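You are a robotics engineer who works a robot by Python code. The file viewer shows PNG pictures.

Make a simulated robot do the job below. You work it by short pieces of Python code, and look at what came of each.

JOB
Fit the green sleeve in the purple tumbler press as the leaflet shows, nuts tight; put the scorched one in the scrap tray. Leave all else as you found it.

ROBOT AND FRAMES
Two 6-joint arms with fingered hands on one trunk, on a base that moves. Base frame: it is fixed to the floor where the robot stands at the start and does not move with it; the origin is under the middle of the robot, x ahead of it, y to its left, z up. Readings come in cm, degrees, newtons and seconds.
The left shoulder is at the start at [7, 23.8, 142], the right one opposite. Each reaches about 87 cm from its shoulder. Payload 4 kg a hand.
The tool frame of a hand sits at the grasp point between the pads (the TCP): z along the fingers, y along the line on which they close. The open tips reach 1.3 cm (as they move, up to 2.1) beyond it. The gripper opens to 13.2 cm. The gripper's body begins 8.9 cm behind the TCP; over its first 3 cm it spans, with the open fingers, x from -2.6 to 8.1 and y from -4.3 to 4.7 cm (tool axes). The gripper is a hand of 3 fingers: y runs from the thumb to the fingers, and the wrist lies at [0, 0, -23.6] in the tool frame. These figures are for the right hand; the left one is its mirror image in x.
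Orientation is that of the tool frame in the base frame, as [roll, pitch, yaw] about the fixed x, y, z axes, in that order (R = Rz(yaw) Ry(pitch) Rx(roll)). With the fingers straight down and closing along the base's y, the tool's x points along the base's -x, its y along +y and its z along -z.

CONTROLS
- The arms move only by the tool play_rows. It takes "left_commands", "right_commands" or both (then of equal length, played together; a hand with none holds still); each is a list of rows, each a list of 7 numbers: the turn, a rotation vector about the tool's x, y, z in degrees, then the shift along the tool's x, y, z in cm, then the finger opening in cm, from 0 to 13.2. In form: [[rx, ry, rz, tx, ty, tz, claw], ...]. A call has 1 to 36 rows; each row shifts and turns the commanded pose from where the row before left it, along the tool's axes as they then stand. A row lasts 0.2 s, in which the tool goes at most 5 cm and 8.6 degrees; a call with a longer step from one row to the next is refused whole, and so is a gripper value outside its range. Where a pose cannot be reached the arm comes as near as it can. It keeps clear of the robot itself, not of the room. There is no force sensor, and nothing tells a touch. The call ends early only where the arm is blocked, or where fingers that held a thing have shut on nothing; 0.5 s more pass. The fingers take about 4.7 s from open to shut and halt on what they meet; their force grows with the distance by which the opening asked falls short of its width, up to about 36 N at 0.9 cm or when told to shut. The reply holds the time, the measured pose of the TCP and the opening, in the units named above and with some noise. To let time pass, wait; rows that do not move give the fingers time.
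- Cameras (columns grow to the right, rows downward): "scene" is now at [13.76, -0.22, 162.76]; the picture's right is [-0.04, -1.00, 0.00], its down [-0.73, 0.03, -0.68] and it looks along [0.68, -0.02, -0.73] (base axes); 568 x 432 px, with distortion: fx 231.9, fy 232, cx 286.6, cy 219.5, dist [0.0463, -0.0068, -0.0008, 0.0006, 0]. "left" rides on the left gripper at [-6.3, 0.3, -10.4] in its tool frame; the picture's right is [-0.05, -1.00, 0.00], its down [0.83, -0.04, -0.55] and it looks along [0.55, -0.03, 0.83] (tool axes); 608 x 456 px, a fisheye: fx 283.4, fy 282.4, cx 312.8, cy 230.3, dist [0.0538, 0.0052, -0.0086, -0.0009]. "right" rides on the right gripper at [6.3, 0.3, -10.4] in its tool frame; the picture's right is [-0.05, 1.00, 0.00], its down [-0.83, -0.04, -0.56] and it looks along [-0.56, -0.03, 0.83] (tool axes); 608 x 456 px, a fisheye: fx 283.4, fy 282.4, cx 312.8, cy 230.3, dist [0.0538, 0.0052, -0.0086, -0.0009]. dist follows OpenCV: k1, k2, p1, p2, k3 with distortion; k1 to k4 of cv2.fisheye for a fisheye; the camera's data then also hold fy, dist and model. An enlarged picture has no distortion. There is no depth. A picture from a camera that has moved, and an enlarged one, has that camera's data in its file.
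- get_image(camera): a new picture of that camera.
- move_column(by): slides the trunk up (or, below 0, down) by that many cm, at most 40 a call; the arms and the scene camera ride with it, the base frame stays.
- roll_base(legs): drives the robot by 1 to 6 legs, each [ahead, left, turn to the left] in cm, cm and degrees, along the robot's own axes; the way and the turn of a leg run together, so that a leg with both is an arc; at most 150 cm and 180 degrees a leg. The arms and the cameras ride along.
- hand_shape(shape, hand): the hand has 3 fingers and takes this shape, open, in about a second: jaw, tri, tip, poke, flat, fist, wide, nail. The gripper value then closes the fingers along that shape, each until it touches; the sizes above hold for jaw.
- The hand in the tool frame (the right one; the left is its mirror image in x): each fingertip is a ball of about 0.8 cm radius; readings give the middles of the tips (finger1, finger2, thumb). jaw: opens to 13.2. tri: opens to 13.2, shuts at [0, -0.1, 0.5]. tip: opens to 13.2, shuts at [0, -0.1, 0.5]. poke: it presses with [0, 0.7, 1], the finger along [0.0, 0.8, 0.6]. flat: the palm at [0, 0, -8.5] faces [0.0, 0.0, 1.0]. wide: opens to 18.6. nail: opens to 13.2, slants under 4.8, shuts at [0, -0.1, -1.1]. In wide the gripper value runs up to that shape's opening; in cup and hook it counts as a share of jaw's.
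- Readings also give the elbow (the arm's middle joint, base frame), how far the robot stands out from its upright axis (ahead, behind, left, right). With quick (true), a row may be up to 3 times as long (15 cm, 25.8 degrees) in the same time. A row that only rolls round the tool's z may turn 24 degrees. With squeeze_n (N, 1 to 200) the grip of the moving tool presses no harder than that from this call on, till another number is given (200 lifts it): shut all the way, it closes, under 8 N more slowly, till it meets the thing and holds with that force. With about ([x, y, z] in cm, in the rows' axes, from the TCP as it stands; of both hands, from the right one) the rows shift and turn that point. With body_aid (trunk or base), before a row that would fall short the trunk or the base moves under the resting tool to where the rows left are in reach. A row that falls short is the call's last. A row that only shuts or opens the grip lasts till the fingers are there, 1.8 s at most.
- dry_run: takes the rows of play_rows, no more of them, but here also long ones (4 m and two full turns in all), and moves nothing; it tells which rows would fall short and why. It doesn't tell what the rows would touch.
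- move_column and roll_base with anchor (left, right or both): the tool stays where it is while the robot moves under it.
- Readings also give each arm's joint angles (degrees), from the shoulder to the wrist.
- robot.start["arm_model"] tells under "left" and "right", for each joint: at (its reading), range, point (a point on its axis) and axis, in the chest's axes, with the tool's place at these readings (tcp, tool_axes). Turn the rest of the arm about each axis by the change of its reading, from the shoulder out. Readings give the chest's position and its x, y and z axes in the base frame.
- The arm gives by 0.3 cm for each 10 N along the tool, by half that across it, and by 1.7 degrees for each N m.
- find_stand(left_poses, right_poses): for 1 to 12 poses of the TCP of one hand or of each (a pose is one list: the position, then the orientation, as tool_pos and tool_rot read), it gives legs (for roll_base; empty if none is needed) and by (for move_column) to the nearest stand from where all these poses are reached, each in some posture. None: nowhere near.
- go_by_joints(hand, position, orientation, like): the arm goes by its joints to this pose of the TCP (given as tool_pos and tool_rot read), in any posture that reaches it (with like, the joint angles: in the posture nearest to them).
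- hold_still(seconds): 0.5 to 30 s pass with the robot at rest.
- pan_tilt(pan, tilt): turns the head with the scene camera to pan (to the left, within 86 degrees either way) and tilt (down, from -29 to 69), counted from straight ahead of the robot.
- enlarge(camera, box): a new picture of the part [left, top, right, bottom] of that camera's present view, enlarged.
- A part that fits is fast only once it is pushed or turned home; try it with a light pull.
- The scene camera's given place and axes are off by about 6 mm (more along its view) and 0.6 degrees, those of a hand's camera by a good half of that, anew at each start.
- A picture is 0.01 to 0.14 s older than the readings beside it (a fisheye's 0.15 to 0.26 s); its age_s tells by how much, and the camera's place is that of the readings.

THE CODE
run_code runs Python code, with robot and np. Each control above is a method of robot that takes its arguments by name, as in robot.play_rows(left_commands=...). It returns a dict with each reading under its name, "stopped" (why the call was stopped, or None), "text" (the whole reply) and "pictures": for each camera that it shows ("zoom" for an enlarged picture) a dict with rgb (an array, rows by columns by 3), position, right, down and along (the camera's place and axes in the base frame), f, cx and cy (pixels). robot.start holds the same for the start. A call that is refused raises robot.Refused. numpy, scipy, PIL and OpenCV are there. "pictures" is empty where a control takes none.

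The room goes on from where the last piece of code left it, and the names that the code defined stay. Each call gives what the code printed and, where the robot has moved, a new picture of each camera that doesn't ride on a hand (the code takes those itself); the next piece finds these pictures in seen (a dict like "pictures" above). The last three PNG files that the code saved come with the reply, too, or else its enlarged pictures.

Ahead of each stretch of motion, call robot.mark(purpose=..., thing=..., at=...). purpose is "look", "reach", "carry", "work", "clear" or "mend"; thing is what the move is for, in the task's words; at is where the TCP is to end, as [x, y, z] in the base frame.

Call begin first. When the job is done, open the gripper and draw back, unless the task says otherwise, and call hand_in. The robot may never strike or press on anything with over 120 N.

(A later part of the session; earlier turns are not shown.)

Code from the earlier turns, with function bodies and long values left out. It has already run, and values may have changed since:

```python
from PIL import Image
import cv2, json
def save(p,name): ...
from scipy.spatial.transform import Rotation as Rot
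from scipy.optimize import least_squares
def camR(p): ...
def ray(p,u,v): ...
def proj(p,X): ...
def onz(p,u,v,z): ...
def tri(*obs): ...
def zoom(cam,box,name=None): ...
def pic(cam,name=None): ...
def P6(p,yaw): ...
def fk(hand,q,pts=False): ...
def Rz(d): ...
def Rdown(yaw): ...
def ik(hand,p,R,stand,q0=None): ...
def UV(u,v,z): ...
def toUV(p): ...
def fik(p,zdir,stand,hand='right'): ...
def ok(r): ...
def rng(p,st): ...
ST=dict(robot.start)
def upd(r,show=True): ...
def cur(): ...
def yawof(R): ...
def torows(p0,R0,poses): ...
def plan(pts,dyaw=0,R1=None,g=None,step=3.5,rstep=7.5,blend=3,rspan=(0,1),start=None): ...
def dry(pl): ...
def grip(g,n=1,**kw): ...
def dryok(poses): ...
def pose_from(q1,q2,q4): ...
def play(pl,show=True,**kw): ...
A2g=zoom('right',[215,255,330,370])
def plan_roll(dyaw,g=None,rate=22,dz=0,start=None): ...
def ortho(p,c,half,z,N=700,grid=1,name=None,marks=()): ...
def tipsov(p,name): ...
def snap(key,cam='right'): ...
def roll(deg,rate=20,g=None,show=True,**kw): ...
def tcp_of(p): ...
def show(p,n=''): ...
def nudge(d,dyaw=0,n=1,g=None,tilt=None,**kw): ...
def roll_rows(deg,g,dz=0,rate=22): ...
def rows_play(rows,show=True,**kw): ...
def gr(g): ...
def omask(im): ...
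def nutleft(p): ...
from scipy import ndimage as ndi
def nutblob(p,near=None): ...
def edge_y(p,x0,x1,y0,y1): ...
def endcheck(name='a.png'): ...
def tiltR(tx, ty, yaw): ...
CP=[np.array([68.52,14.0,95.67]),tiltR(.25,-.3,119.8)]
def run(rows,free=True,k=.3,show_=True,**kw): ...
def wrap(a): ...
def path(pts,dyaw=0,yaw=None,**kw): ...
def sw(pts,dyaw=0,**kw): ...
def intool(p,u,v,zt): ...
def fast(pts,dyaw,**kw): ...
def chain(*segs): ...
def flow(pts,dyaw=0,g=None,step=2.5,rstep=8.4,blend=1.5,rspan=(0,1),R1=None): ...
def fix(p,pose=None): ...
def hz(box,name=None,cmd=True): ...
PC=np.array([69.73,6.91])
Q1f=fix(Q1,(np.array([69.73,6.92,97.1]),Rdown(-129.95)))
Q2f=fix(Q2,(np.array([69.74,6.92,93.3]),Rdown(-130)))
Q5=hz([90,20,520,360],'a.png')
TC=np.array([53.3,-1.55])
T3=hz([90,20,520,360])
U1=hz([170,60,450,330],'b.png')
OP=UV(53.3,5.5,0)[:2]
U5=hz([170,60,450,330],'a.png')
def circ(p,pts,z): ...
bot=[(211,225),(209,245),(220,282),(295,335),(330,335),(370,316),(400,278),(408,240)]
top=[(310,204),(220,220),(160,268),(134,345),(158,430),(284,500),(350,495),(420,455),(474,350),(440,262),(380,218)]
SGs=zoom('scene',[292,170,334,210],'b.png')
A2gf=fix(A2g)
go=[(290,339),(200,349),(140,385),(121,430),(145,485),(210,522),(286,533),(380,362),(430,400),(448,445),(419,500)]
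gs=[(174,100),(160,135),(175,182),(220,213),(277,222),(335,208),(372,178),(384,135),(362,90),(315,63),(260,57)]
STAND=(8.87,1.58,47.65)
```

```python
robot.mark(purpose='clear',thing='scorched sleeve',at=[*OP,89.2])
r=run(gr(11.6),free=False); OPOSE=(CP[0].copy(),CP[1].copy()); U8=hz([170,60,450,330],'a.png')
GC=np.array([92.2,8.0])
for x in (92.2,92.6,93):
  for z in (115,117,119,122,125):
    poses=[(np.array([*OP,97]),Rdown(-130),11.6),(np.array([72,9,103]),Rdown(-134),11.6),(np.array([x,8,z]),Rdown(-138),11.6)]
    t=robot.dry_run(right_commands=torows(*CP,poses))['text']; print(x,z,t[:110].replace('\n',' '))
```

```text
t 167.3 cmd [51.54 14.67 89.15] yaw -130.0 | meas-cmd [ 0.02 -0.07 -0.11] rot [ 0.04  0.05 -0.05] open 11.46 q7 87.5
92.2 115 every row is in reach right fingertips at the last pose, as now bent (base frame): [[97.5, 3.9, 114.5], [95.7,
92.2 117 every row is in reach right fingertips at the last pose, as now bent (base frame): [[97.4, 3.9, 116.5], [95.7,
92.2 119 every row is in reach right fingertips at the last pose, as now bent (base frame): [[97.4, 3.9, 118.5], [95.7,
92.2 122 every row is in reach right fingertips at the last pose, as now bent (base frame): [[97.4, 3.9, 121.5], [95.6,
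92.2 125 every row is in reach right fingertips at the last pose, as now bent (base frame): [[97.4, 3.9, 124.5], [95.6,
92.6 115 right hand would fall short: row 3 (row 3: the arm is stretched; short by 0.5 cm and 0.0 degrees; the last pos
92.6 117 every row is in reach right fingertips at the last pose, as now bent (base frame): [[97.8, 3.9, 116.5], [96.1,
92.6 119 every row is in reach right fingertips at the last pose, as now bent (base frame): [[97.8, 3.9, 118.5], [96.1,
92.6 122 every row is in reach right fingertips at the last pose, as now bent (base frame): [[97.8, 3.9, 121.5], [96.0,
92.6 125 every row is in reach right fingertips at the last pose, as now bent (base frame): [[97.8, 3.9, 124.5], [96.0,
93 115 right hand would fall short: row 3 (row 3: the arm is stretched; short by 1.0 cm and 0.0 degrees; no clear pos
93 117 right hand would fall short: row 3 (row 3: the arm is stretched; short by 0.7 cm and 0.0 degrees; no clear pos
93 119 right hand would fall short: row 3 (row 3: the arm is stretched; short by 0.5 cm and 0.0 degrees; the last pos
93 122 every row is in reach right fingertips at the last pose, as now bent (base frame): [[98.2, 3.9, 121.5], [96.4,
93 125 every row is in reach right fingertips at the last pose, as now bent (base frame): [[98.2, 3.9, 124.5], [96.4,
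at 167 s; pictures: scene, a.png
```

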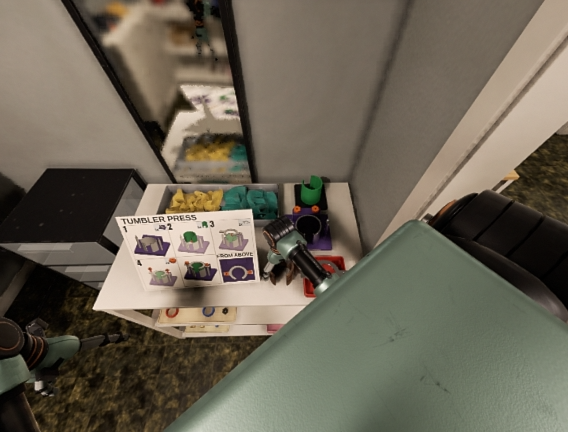

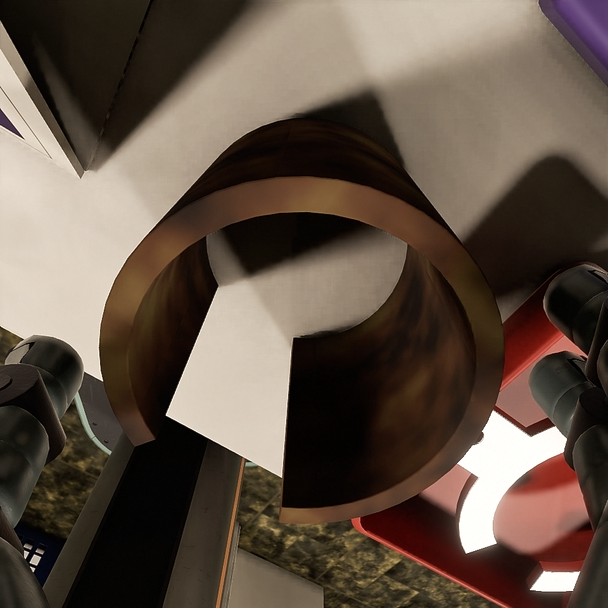

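```python
def column(by):
    r=upd(robot.move_column(by=by),False)
    if r['stopped']: print(r['text'])
    CP[0]=CP[0]+[0,0,by]; P1,R1=cur(); P2,R2=tcp_of(pic('right')); P=(P1+P2)/2
    print('chest',ST['chest position'],'cmd',CP[0],'meas-cmd',P-CP[0]); CP[0]=CP[0]+.6*(P-CP[0]); return r
robot.mark(purpose='reach',thing='green sleeve',at=[*GC,89.5])
r=run(flow([[*OP,95],[70,8.5,101],[84,8,110],[91.9,8,121.5]],dyaw=-8,step=3.5,blend=4,g=11.6))
r=column(-28)
V1=hz([170,60,450,330],'a.png'); _=pic('right','b.png')
_=ortho(V1,GC,7,89.9,name='c.png',marks=[(*GC,4.6)])
```

```text
t 172.1 cmd [ 91.9   8.  121.5] yaw -138.0 | meas-cmd [-0.06 -0.03  0.1 ] rot [-0.21 -0.36  0.29] open 11.47 q7 66.9
chest [9.06, 1.72, 119.51] cmd [91.88  7.99 93.53] meas-cmd [-0.13 -0.01  0.14]
at 176 s; pictures: scene, a.png, b.png, c.png
```

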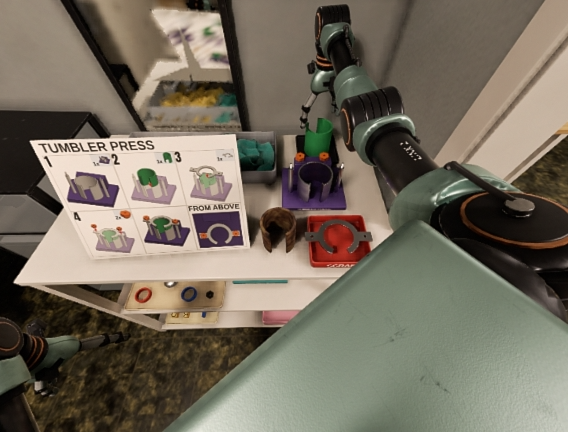

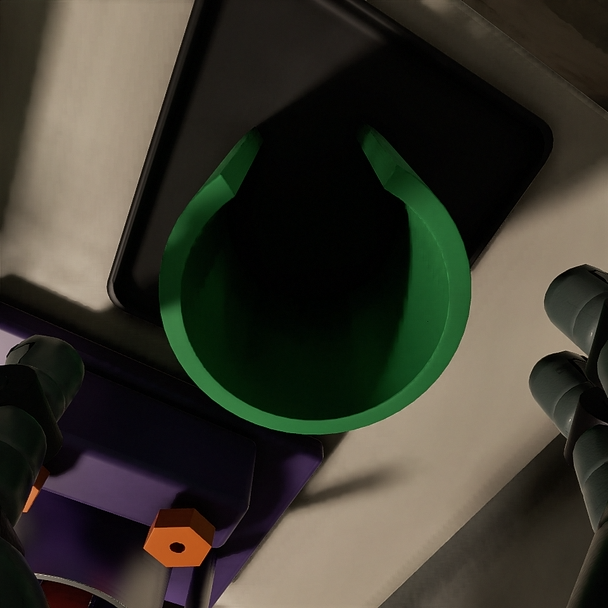

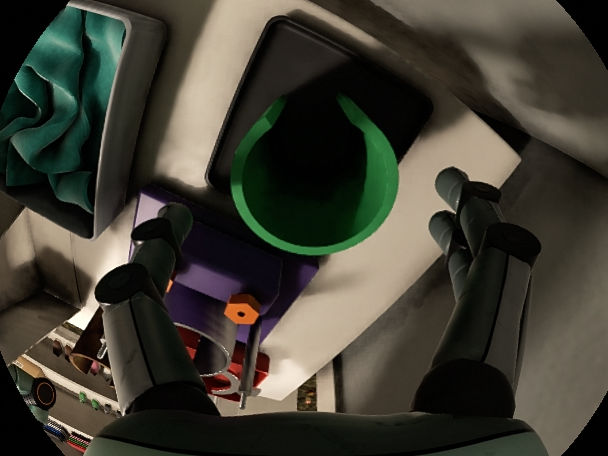

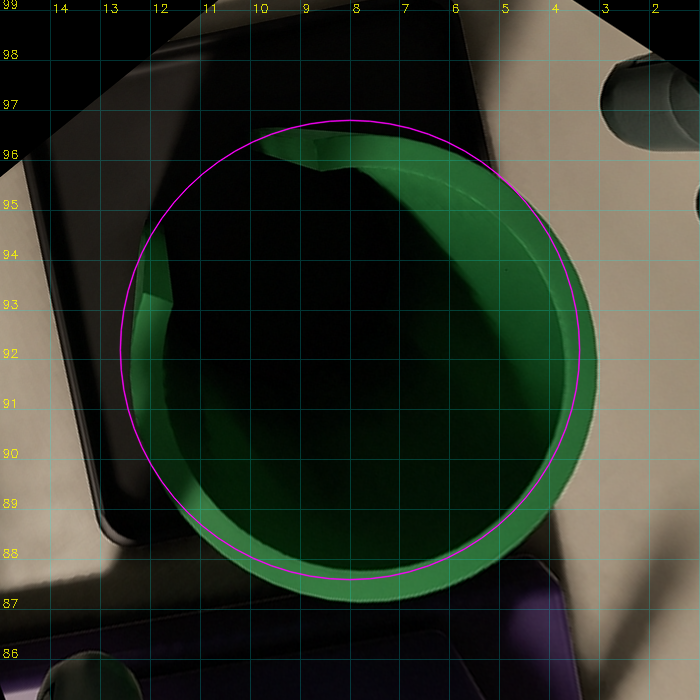

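```python
def edge_circle(p,c,r,z,angs,w=.35,feat=None):
    """sub-pixel radial edge search on the plane z, then a robust circle fit"""
    im=p['rgb'].astype(np.float32); F=feat(im) if feat else im.mean(2); pts=[]
    rr=np.linspace(r-w,r+w,71)
    for a in np.radians(angs):
        X=np.stack([c[0]+rr*np.cos(a),c[1]+rr*np.sin(a),np.full(71,z)],1); uv=proj(p,X)
        if uv.min()<1 or uv[:,0].max()>F.shape[1]-2 or uv[:,1].max()>F.shape[0]-2: continue
        g=ndi.gaussian_filter1d(ndi.map_coordinates(F,[uv[:,1],uv[:,0]],order=1),2.5,order=1); i=np.argmax(np.abs(g[4:-4]))+4; pts.append(X[i])
    P=np.array(pts); f=least_squares(lambda q:np.hypot(P[:,0]-q[0],P[:,1]-q[1])-q[2],[c[0],c[1],r],loss='cauchy',f_scale=.02)
    return f.x,round(float(np.median(np.abs(f.fun))),3)
green=lambda im:(im[...,1]-im[...,0])/(im.sum(2)+40)
for z in (89.9,90.1,90.3): print(z,edge_circle(V1,(91.9,7.8),4.62,z,np.arange(110,335,3),feat=green))
print('old',edge_circle(U1,PC,4.6,91.9,np.arange(230,340,3),w=.25),edge_circle(U5,OP,4.6,91.1,np.r_[np.arange(225,290,3),np.arange(345,370,3),np.arange(90,125,3)],w=.25))
c=edge_circle(V1,(91.9,7.8),4.62,90.15,np.arange(110,335,3),feat=green)[0]; GC=c[:2]
a=[float(np.degrees(np.arctan2(*(onz(V1,*e,90.15)[:2]-GC)[::-1]))) for e in [(234,194),(385,189),(220,174),(398,168)]]; print(GC,a,np.mean(a)); GA=np.mean(a)
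r=run(path([[*GC,89.7]],yaw=GA-180,step=1.4,g=10.4))
V2=hz([170,60,450,330],'a.png')
for z in (89.9,90.1,90.3): print(z,edge_circle(V2,GC,4.62,z,np.arange(150,295,3),feat=green))
```

```text
89.9 (array([91.8 ,  7.73,  4.69]), 0.014)
90.1 (array([91.86,  7.79,  4.62]), 0.015)
90.3 (array([91.94,  7.85,  4.56]), 0.014)
old (array([69.77,  6.91,  4.58]), 0.005) (array([51.48, 14.76,  4.61]), 0.013)
[91.88  7.81] [70.37970021231529, 11.450885291684513, 70.58561986127448, 11.187583413481903] 40.90094719468904
t 177.3 cmd [91.88  7.81 89.7 ] yaw -139.1 | meas-cmd [-0.02 -0.06 -0.04] rot [-0.16  0.13  0.11] open 10.14 q7 67.6
89.9 (array([91.86,  7.71,  4.75]), 0.006)
90.1 (array([91.95,  7.79,  4.66]), 0.008)
90.3 (array([92.05,  7.87,  4.56]), 0.008)
at 177 s; pictures: scene, a.png
```

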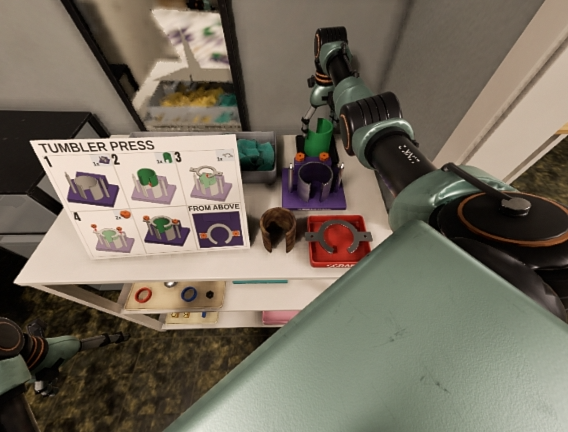

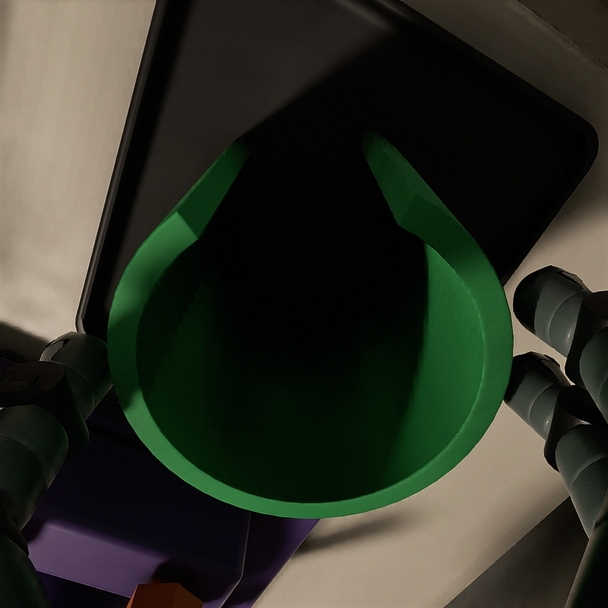

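```python
SHold=zoom('scene',[278,140,352,215])
r=run(path([[91.98,7.83,89.82]],g=10.1)+gr(0),squeeze_n=16,free=False); print(ST['right_fingertips'])
V3=hz([170,60,450,330],'a.png'); GPOSE=(CP[0].copy(),CP[1].copy())
robot.mark(purpose='carry',thing='green sleeve',at=[*PC,91.55])
if 7.9<ST['right_opening']<9.3:
    r=column(28)
V4=hz([170,60,450,330],'b.png'); save(SHold,'c.png')
```

```text
t 179.0 cmd [91.98  7.83 89.82] yaw -139.1 | meas-cmd [ 0.01 -0.07 -0.06] rot [-0.08  0.13  0.06] open 8.16 q7 67.3
[[1.22, 4.9, 0.44], [-1.21, 4.83, 0.52], [-0.09, -5.18, 0.33]]
chest [9.27, 1.8, 147.37] cmd [ 91.98   7.83 117.82] meas-cmd [ 0.1   0.11 -0.13]
at 183 s; pictures: scene, a.png, b.png, c.png
```

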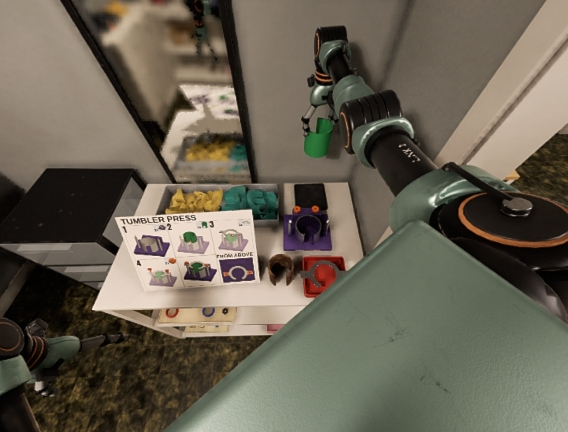

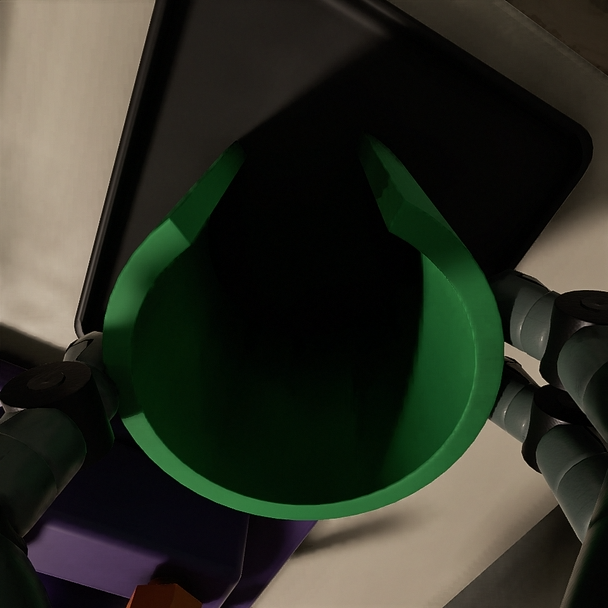

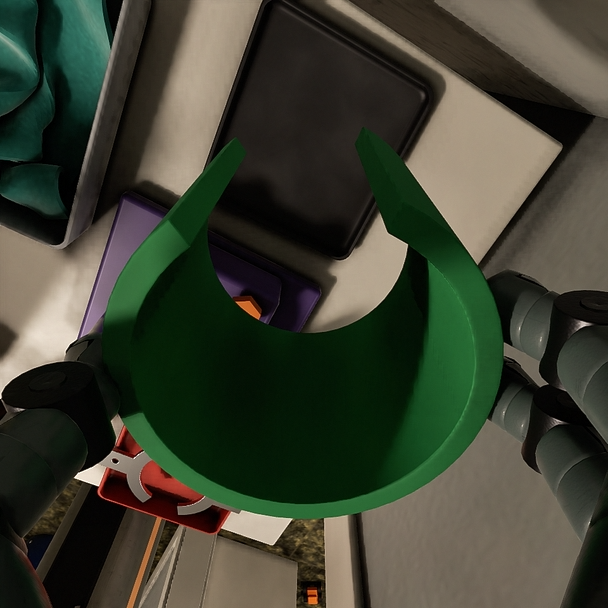

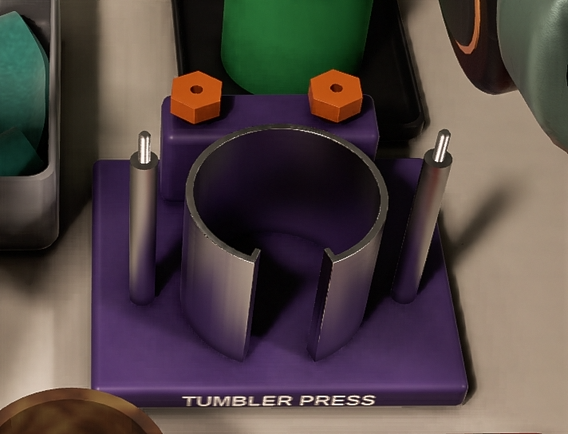

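```python
r=run(flow([[80,7.4,108],[*PC,104.5],[*PC,100.6]],dyaw=wrap(10-yawof(CP[1])),step=2.5,blend=3,rspan=(0,.88)))
W1=hz([170,60,450,330],'a.png'); W1z=hz([235,70,375,210],'b.png'); W1s=zoom('scene',[278,190,340,250],'c.png')
```

```text
t 188.4 cmd [ 69.73   6.91 100.6 ] yaw 10.0 | meas-cmd [-0.08 -0.01  0.04] rot [ 0.11  0.12 -0.1 ] open 8.08 q7 -49.9
at 188 s; pictures: scene, a.png, b.png, c.png
```

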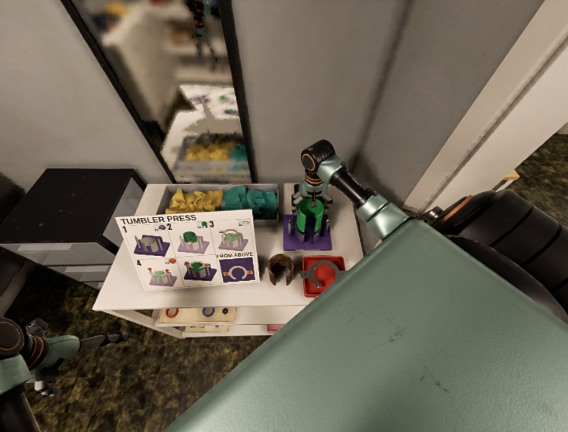

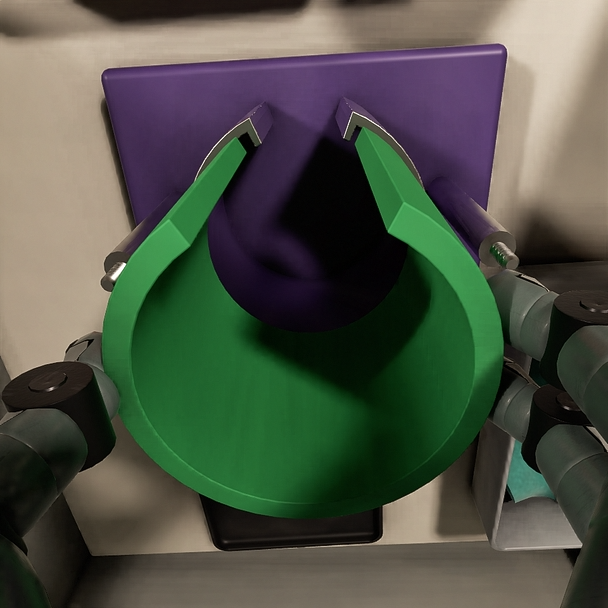

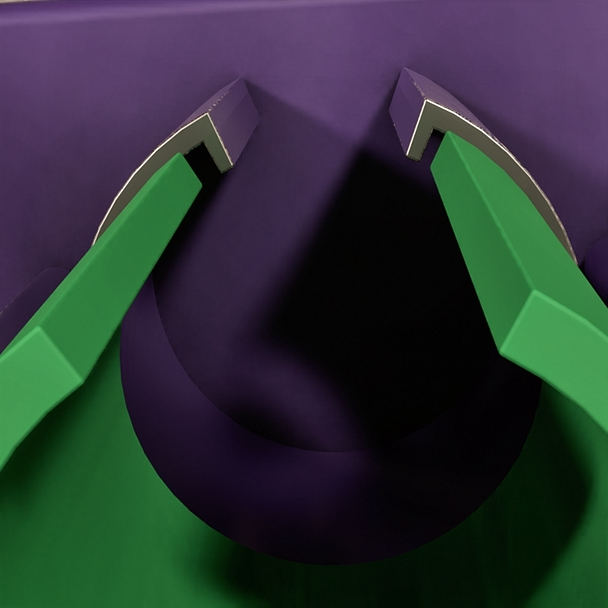

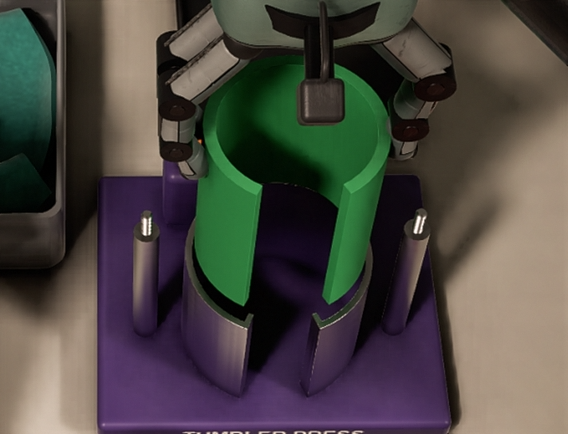

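```python
zb=CP[0][2]+.33-10; zt=zb+10; zh=89.9
cb=edge_circle(W1z,PC,3.97,zb,np.arange(-80,95,3),w=.4,feat=green); print('bottom inner',cb)
ct=edge_circle(W1,PC,4.6,zt,np.arange(-60,80,3),feat=green); print('top outer',ct)
def pair(p,a,b,z):
    A,B=onz(p,*a,z),onz(p,*b,z); d=B-A; return toUV((A+B)/2)[:2],round(np.linalg.norm(d),2),round(np.degrees(np.arctan2(d[1],d[0]))-90,1)
print('sleeve outer corners',pair(W1z,(179,152),(450,131),zb),'inner',pair(W1z,(203,186),(431,168),zb))
print('sleeve top corners',pair(W1z,(38,327),(533,290),zt),pair(W1z,(83,381),(500,350),zt))
print('holder outer',pair(W1z,(208,113),(426,99),zh),'concave',pair(W1z,(203,142),(433,128),zh),'foot',pair(W1z,(243,77),(404,67),81.9))
h=circ(W1z,[(208,113),(170,137),(135,171),(108,210),(93,243),(426,99),(470,120),(510,156),(545,202),(575,260)],zh); print('holder',h,toUV([*h[0][:2],0]))
print('PC',toUV([*PC,0]),'bottom',toUV([*cb[0][:2],0]),'top',toUV([*ct[0][:2],0]))
print('stud tops',pair(W1,(106,283),(512,264),93.45))
```

```text
bottom inner (array([69.61,  6.9 ,  3.97]), 0.005)
top outer (array([69.73,  6.83,  4.66]), 0.013)
sleeve outer corners (array([65.75, -5.38]), np.float64(4.57), np.float64(11.0)) inner (array([66.3 , -5.37]), np.float64(3.91), np.float64(11.1))
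sleeve top corners (array([65.93, -5.49]), np.float64(4.55), np.float64(11.2)) (array([66.45, -5.47]), np.float64(3.95), np.float64(11.2))
holder outer (array([65.32, -5.32]), np.float64(3.8), np.float64(10.3)) concave (array([65.77, -5.33]), np.float64(4.07), np.float64(10.1)) foot (array([65.35, -5.29]), np.float64(3.81), np.float64(10.1))
holder (array([69.81,  6.9 ,  5.01]), np.float64(0.03)) [69.95 -5.33  0.  ]
PC [69.87 -5.3   0.  ] bottom [69.75 -5.29  0.  ] top [69.86 -5.39  0.  ]
stud tops (array([70.06, -5.34]), np.float64(14.65), np.float64(9.8))
at 188 s; pictures: none, as the robot has not moved
```

```python
def RV(v): return Rot.from_rotvec(v,degrees=True).as_matrix()
ax=UV(.15,-.1,10); ax/=np.linalg.norm(ax); Rc=Rot.from_rotvec(np.cross(ax,[0,0,1])).as_matrix()
R1=Rz(-.9)@Rc@CP[1]
r=run(path([CP[0]+UV(.08,.07,-.75)],R1=R1,step=.5),free=False)
W2z=hz([235,70,375,210],'a.png'); W2s=zoom('scene',[290,212,326,244],'b.png')
```

```text
t 189.5 cmd [69.77  6.99 99.86] yaw 9.1 | meas-cmd [-0.1   0.03 -0.11] rot [0.24 0.21 0.1 ] open 8.08 q7 -49.7
at 189 s; pictures: scene, a.png, b.png
```

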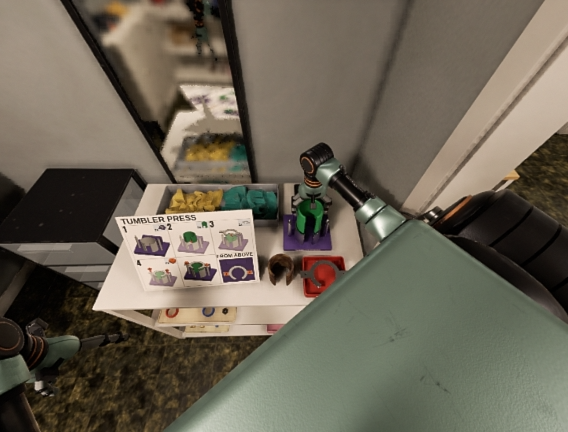

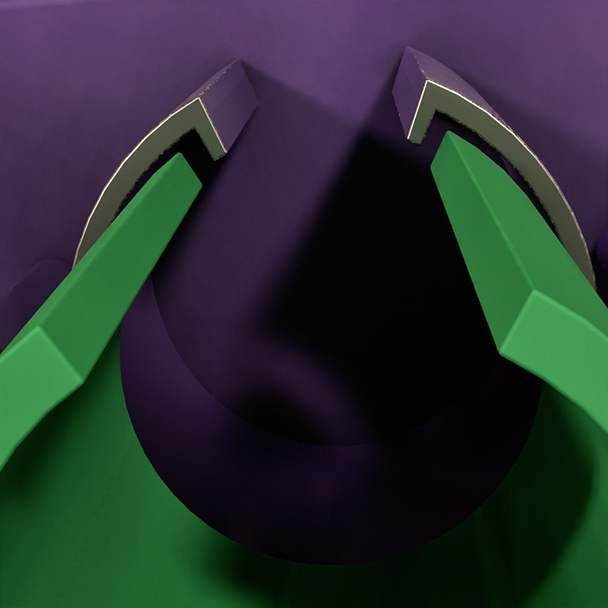

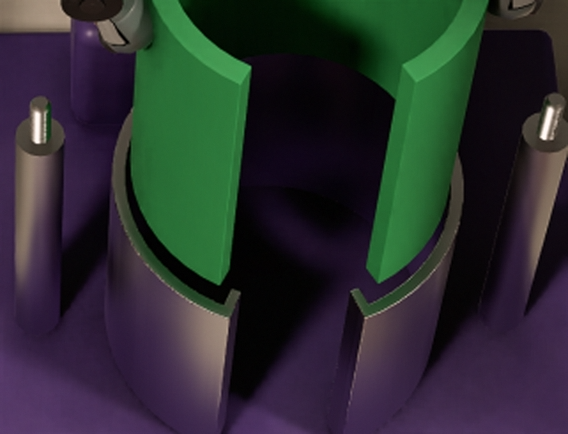

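```python
zb=CP[0][2]+.33-10
s=pair(W2z,(179,152),(450,131),zb); h=pair(W2z,(200,97),(427,80),zh); print(s,h)
du=(h[0][0]+4.65)-(s[0][0]+3.99); dv=h[0][1]-s[0][1]; print(du,dv)
R1=CP[1].copy(); p1=CP[0]+UV(np.clip(du,-.1,.1),np.clip(dv,-.1,.1),-.15)
r=run(path([p1,p1+[0,0,-.7]],R1=R1,step=.3,blend=.05),free=False)
W3z=hz([235,70,375,210],'a.png'); W3s=zoom('scene',[290,212,326,244],'b.png')
```

```text
(array([65.96, -5.34]), np.float64(4.56), np.float64(10.2)) (array([65.21, -5.3 ]), np.float64(3.78), np.float64(9.9))
-0.09172785982653409 0.04079218349764524
t 190.5 cmd [69.68  7.01 99.01] yaw 9.1 | meas-cmd [ 0.01 -0.08 -0.08] rot [0.29 0.16 0.09] open 8.08 q7 -50.3
at 191 s; pictures: scene, a.png, b.png
```

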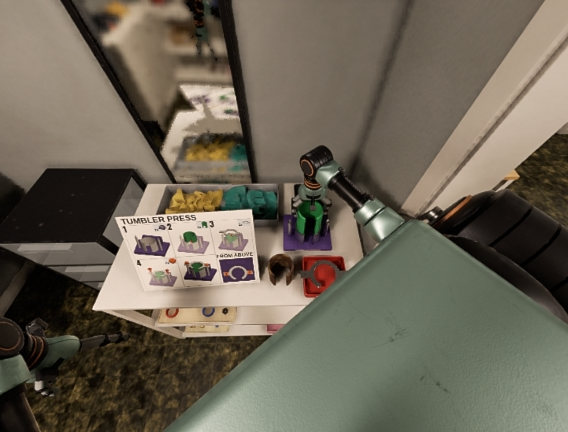

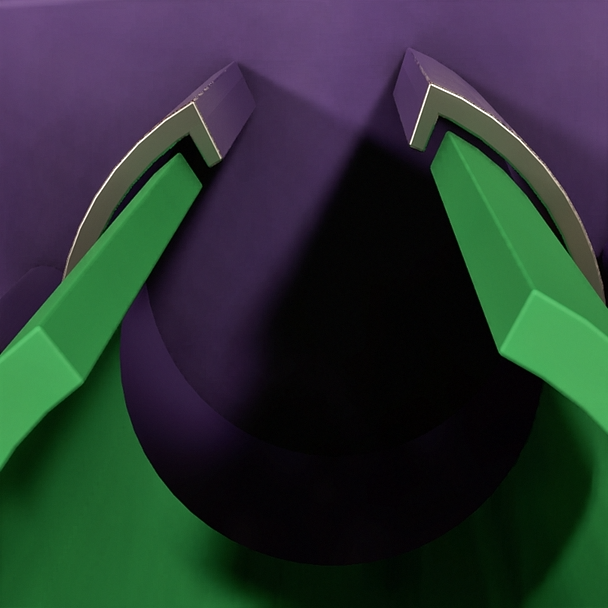

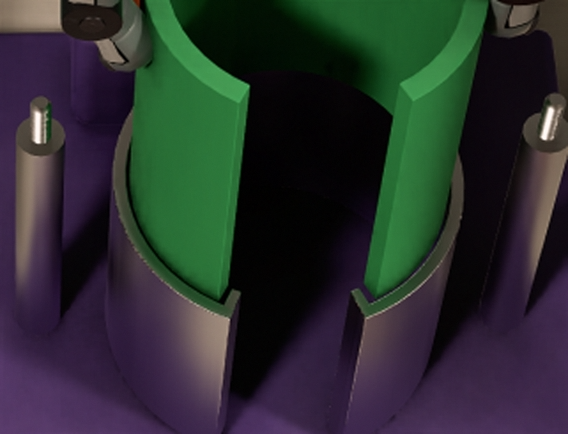

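```python
r=run(path([[*CP[0][:2],93.6]],R1=CP[1].copy(),step=1.0),free=False)
W4=hz([130,60,490,330],'a.png'); W4s=zoom('scene',[282,198,334,240],'b.png')
```

```text
t 192.5 cmd [69.68  7.01 93.6 ] yaw 9.1 | meas-cmd [ 0.07  0.07 -0.13] rot [ 0.15 -0.14  0.13] open 8.08 q7 -54.1
at 192 s; pictures: scene, a.png, b.png
```

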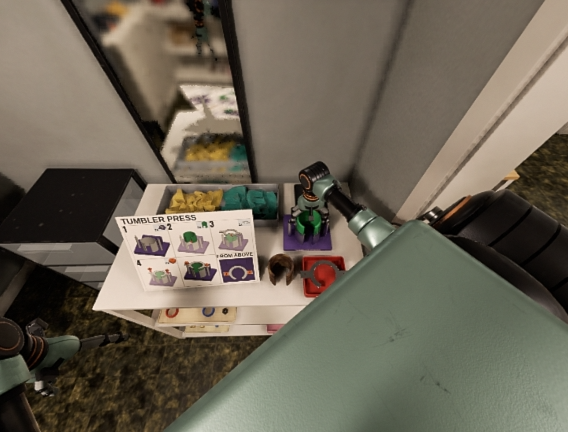

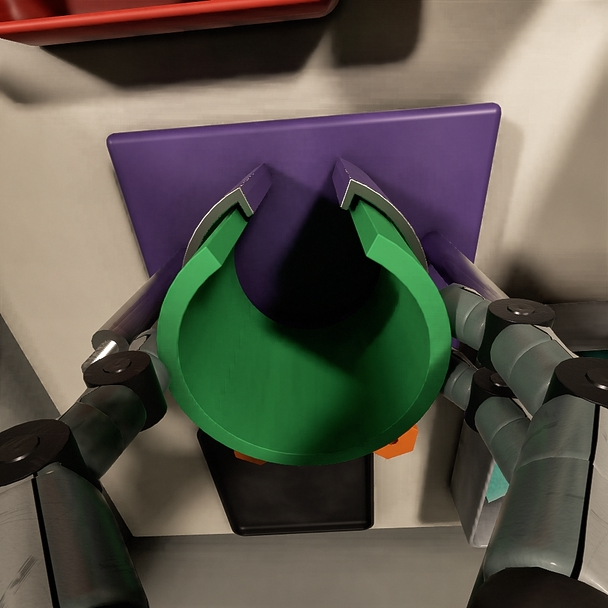

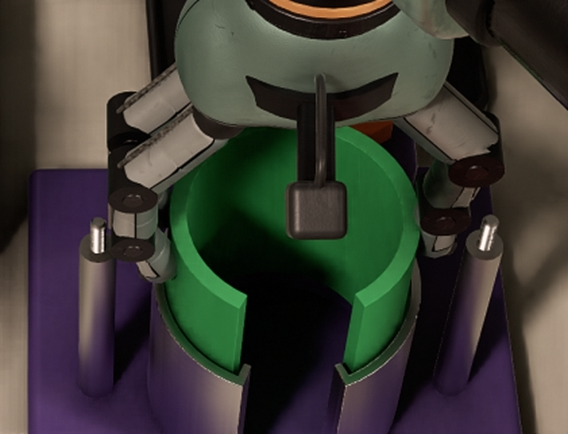

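```python
r=run(path([[CP[0][0],CP[0][1]-.05,91.45]],R1=CP[1].copy(),step=.6),free=False)
W5=hz([130,60,490,330]); W5s=zoom('scene',[282,198,334,240],'a.png')
robot.mark(purpose='clear',thing='green sleeve',at=[*PC,96])
r=run(gr(9.2),free=False); print(ST['right_fingertips'])
W6=hz([130,60,490,330],'b.png'); W6s=zoom('scene',[282,198,334,240],'c.png')
```

```text
t 193.9 cmd [69.68  6.96 91.45] yaw 9.1 | meas-cmd [0.13 0.09 0.02] rot [ 0.22 -0.18  0.13] open 8.08 q7 -55.6
t 195.1 cmd [69.68  6.96 91.45] yaw 9.1 | meas-cmd [0.14 0.09 0.01] rot [ 0.17 -0.26  0.13] open 9.21 q7 -55.6
[[1.19, 5.32, 0.48], [-1.23, 5.41, 0.55], [0.01, -5.53, 0.38]]
at 195 s; pictures: scene, a.png, b.png, c.png
```

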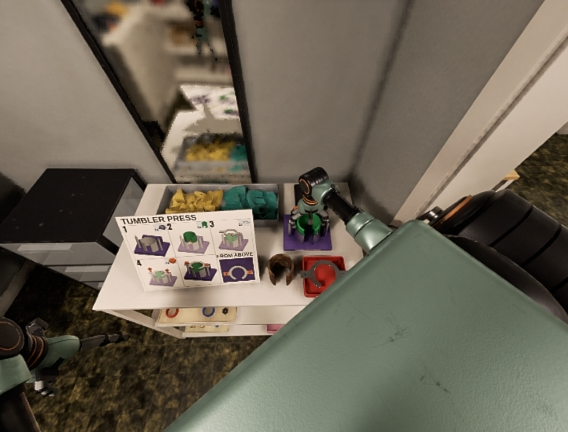

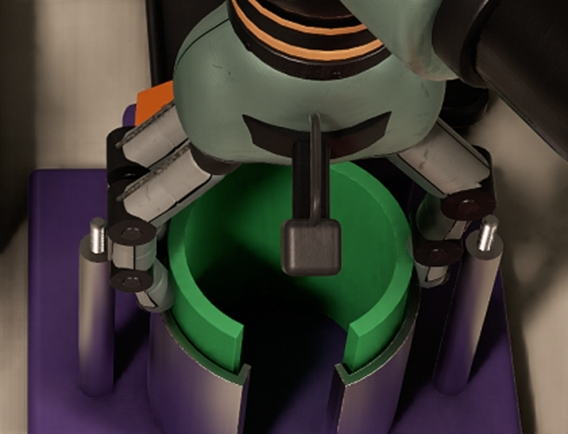

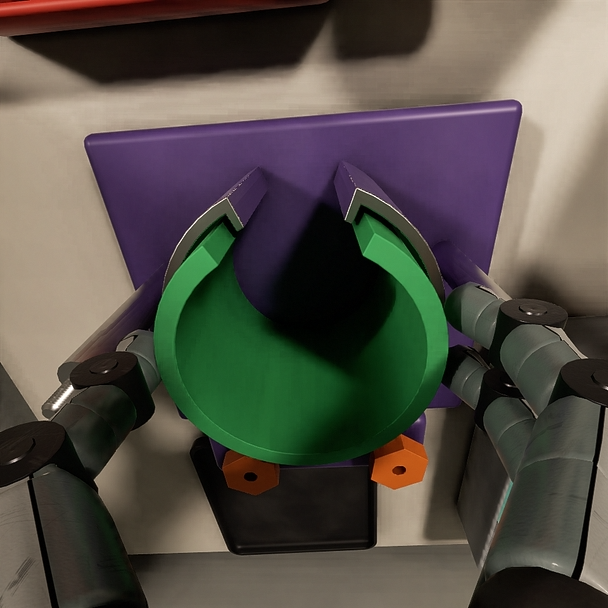

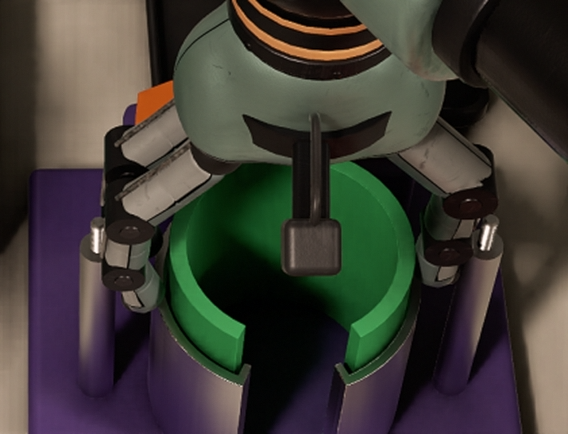

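```python
r=run(path([[*CP[0][:2],95.5]],R1=CP[1].copy(),step=1.5),k=.5)
robot.mark(purpose='reach',thing='clamp ring of the tumbler press',at=[*TC,83.7])
r=run(flow([[*CP[0][:2],97],[*TC,96],[*TC,86]],yaw=-130,step=3,blend=4,rspan=(0,.85),g=12.3),k=.5)
X1=hz([90,20,520,360],'a.png'); SP2=zoom('scene',[278,200,336,250],'b.png')
_=ortho(X1,TC,11,83.6,name='c.png',marks=[(*TC,5.55)])
for z in (83.4,83.6,83.8): print(z,edge_circle(X1,TC,4.05,z,np.arange(-140,160,4),feat=lambda im:im[...,1]),edge_circle(T3,TC,4.05,z,np.arange(-140,160,4),feat=lambda im:im[...,1]))
print('on press',edge_circle(Q5,PC,4.05,92.5,np.arange(-140,160,4),w=.25,feat=lambda im:im[...,1]))
```

```text
t 196.4 cmd [69.68  6.96 95.5 ] yaw 9.1 | meas-cmd [ 0.04  0.1  -0.2 ] rot [ 0.17 -0.23  0.04] open 9.24 q7 -52.9
Traceback (most recent call last):
  File "code71", line 4, in <module>
    r=run(flow([[*CP[0][:2],97],[*TC,96],[*TC,86]],yaw=-130,step=3,blend=4,rspan=(0,.85),g=12.3),k=.5)
          ~~~~^^^^^^^^^^^^^^^^^^^^^^^^^^^^^^^^^^^^^^^^^^^^^^^^^^^^^^^^^^^^^^^^^^^^^^^^^^^^^^^^^^
TypeError: flow() got an unexpected keyword argument 'yaw'. Did you mean 'dyaw'?
at 196 s; pictures: scene
```

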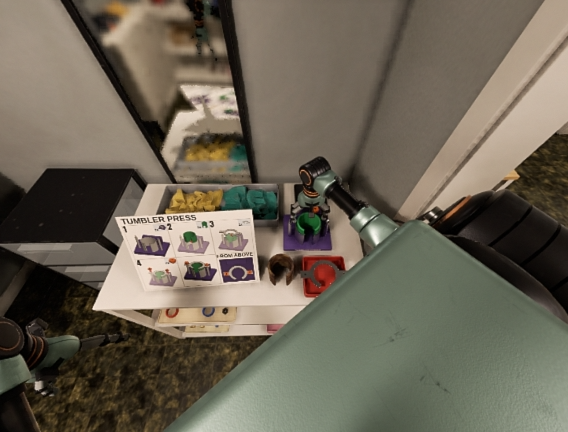

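```python
r=run(flow([[*CP[0][:2],96.5],[*TC,96],[*TC,86]],dyaw=wrap(-130-yawof(CP[1])),step=3,blend=4,rspan=(0,.85),g=12.3),k=.5)
X1=hz([90,20,520,360],'a.png'); SP2=zoom('scene',[278,200,336,250],'b.png')
_=ortho(X1,TC,11,83.6,name='c.png',marks=[(*TC,5.55)])
for z in (83.4,83.6,83.8): print(z,edge_circle(X1,TC,4.05,z,np.arange(-140,160,4),feat=lambda im:im[...,1]),edge_circle(T3,TC,4.05,z,np.arange(-140,160,4),feat=lambda im:im[...,1]))
print('on press',edge_circle(Q5,PC,4.05,92.5,np.arange(-140,160,4),w=.25,feat=lambda im:im[...,1]))
```

```text
t 201.1 cmd [53.3  -1.55 86.  ] yaw -130.0 | meas-cmd [ 0.02 -0.1   0.14] rot [-0.32 -0.03 -0.05] open 12.31 q7 93.0
83.4 (array([53.14, -1.56,  4.15]), 0.007) (array([53.05, -1.6 ,  4.23]), 0.01)
83.6 (array([53.21, -1.49,  4.08]), 0.009) (array([53.13, -1.52,  4.16]), 0.007)
83.8 (array([53.28, -1.42,  4.02]), 0.007) (array([53.22, -1.43,  4.08]), 0.009)
on press (array([69.64,  7.03,  4.08]), 0.011)
at 201 s; pictures: scene, a.png, b.png, c.png
```

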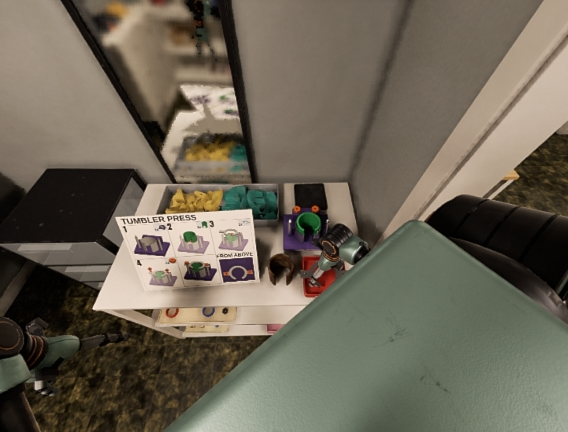

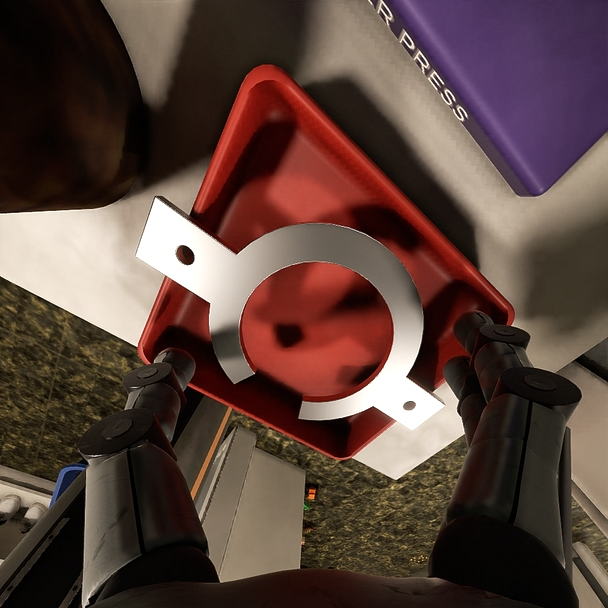

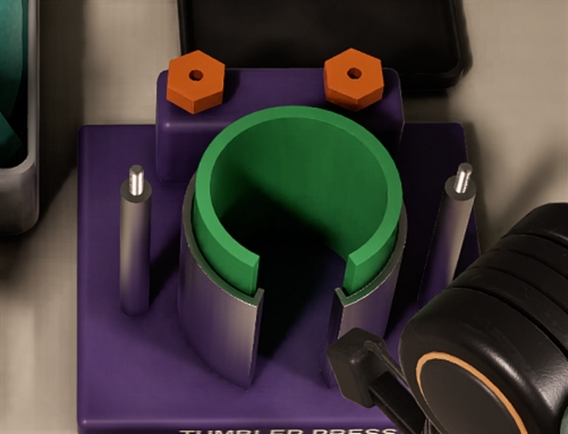

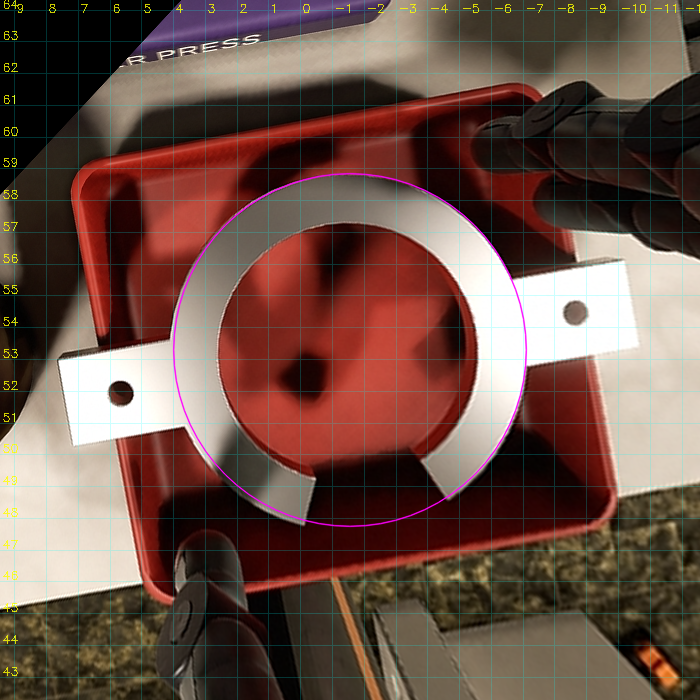

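```python
r=run(path([[53.3,-1.6,83.62]],yaw=-130,step=1.2,g=12.0)+gr(0),squeeze_n=14,free=False)
X2=hz([90,20,520,360],'a.png')
robot.mark(purpose='carry',thing='clamp ring of the tumbler press',at=[*PC,92.6])
r=run(path([CP[0]+[0,0,1.5]],step=.6),free=False)
X3=hz([90,20,520,360],'b.png')
```

```text
t 203.6 cmd [53.3  -1.6  83.62] yaw -130.0 | meas-cmd [ 0.1   0.04 -0.01] rot [ 0.29  0.23 -0.1 ] open 10.18 q7 90.5
t 204.9 cmd [53.3  -1.6  85.12] yaw -130.0 | meas-cmd [ 0.04 -0.06  0.05] rot [ 0.13  0.22 -0.07] open 10.13 q7 92.0
at 205 s; pictures: scene, a.png, b.png
```

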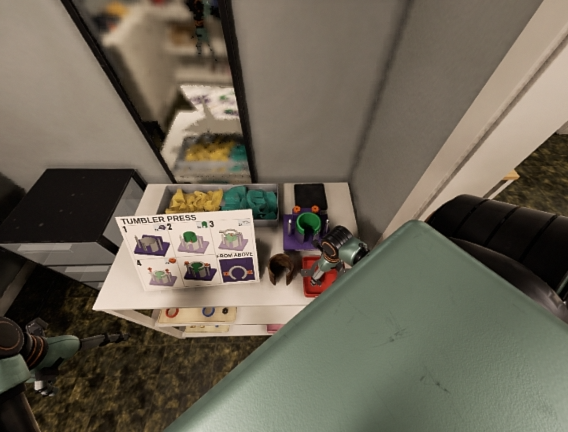

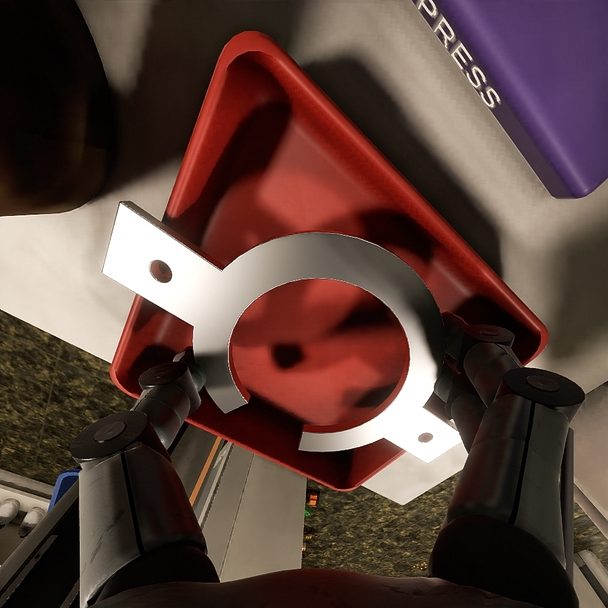

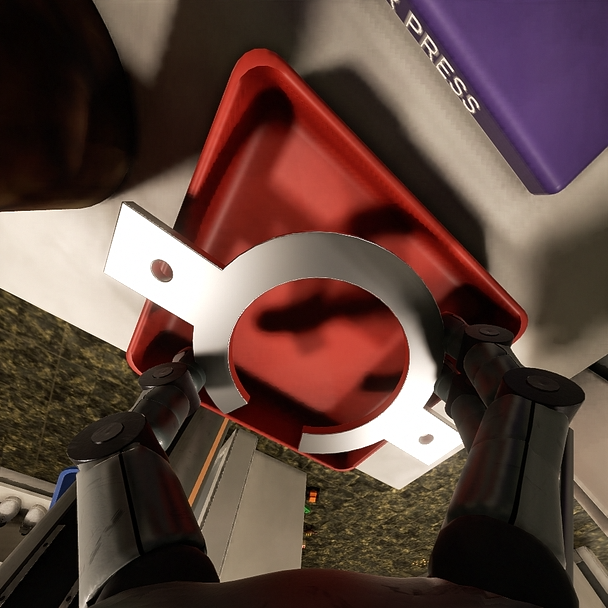

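```python
r=run(flow([[*CP[0][:2],96],[69.73,6.9,96],[69.73,6.9,94.85]],step=2.2,blend=3.5),k=.4)
Y1=hz([90,20,520,360],'a.png'); Y1s=zoom('scene',[276,196,340,246],'b.png')
YL=zoom('scene',[282,209,300,227]); YR=zoom('scene',[318,209,336,227])
Image.fromarray(np.hstack([YL['rgb'],YR['rgb']])).save('c.png')
```

```text
t 208.3 cmd [69.73  6.9  94.85] yaw -130.0 | meas-cmd [ 0.08 -0.06  0.06] rot [ 0.12  0.19 -0.02] open 10.13 q7 85.6
at 208 s; pictures: scene, a.png, b.png, c.png
```

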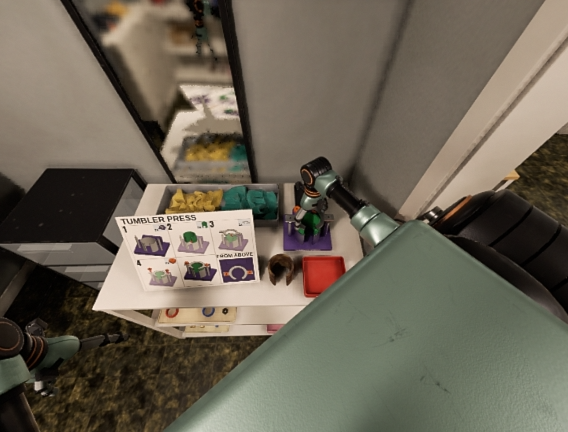

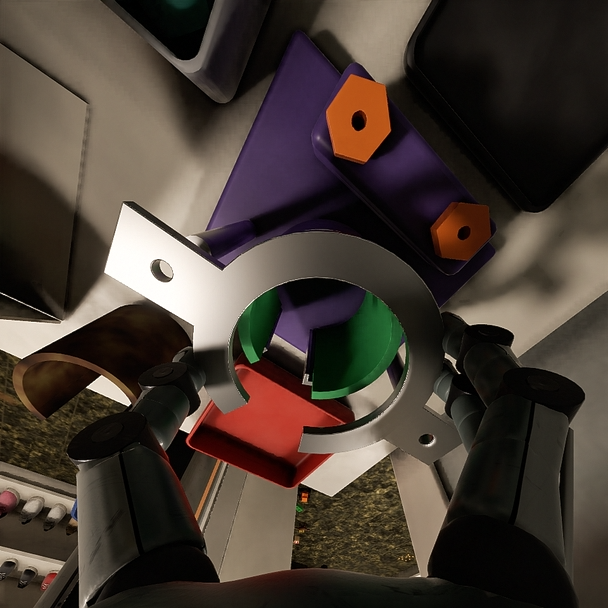

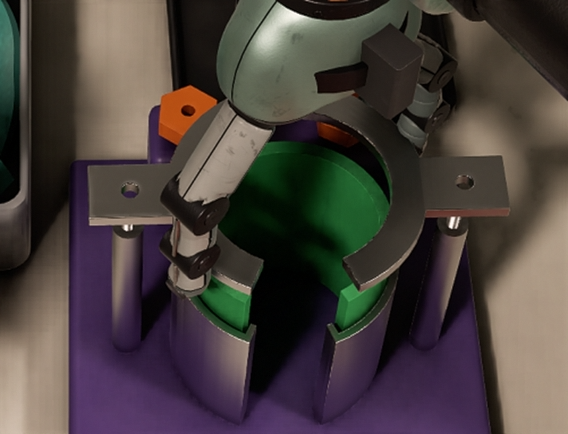

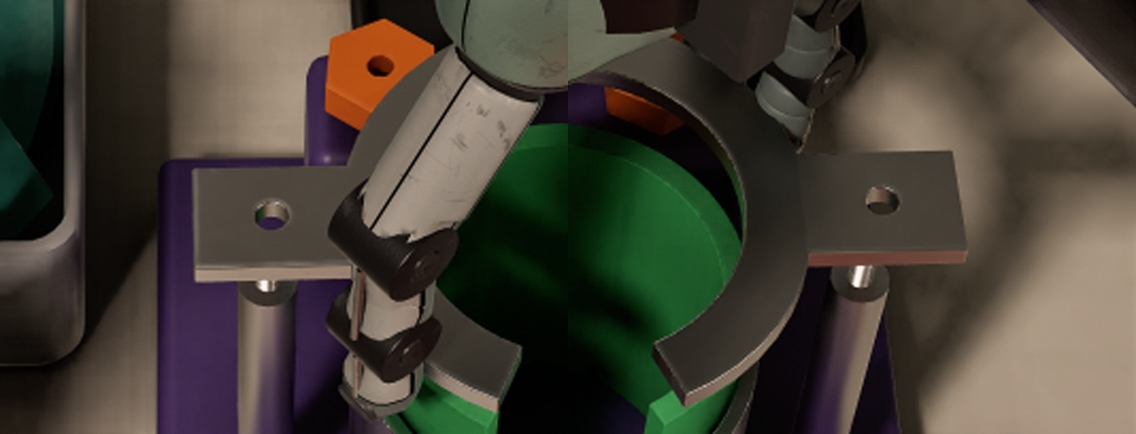

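```python
YLh=hz([120,40,250,170]); YRh=hz([350,250,450,350])
def crop(p,X,h=30,s=5):
    u,v=proj(p,X)[0]; u,v=int(round(u)),int(round(v)); im=cv2.copyMakeBorder(p['rgb'],200,200,200,200,cv2.BORDER_CONSTANT)[v+200-h:v+200+h,u+200-h:u+200+h]
    return cv2.resize(im,(300,300),interpolation=cv2.INTER_CUBIC),(u-h,v-h,2*h/300)
SL=np.array([68.53,14.0]); SR=np.array([70.98,-.17]); dS=np.array([0,-.5,0])
items=[(Y1,[*SL,94.8],20),(Y1,[*SR,94.8],20),(YL,np.r_[SL,94.8]+dS,35),(YR,np.r_[SR,94.8]+dS,35),
       (U1,[*SL,93.4],30),(U1,[*SR,93.4],30),(SP2,np.r_[SL,93.4]+dS,20),(SP2,np.r_[SR,93.4]+dS,20)]
C=[crop(*i) for i in items]; Image.fromarray(np.vstack([np.hstack([c[0] for c in C[:4]]),np.hstack([c[0] for c in C[4:]])])).save('a.png')
def px(i,x,y): o=C[i][1]; return (items[i][0],o[0]+(x-300*(i%4)+.5)*o[2]-.5,o[1]+(y-300*(i//4)+.5)*o[2]-.5)
```

```text
at 208 s; pictures: a.png
```

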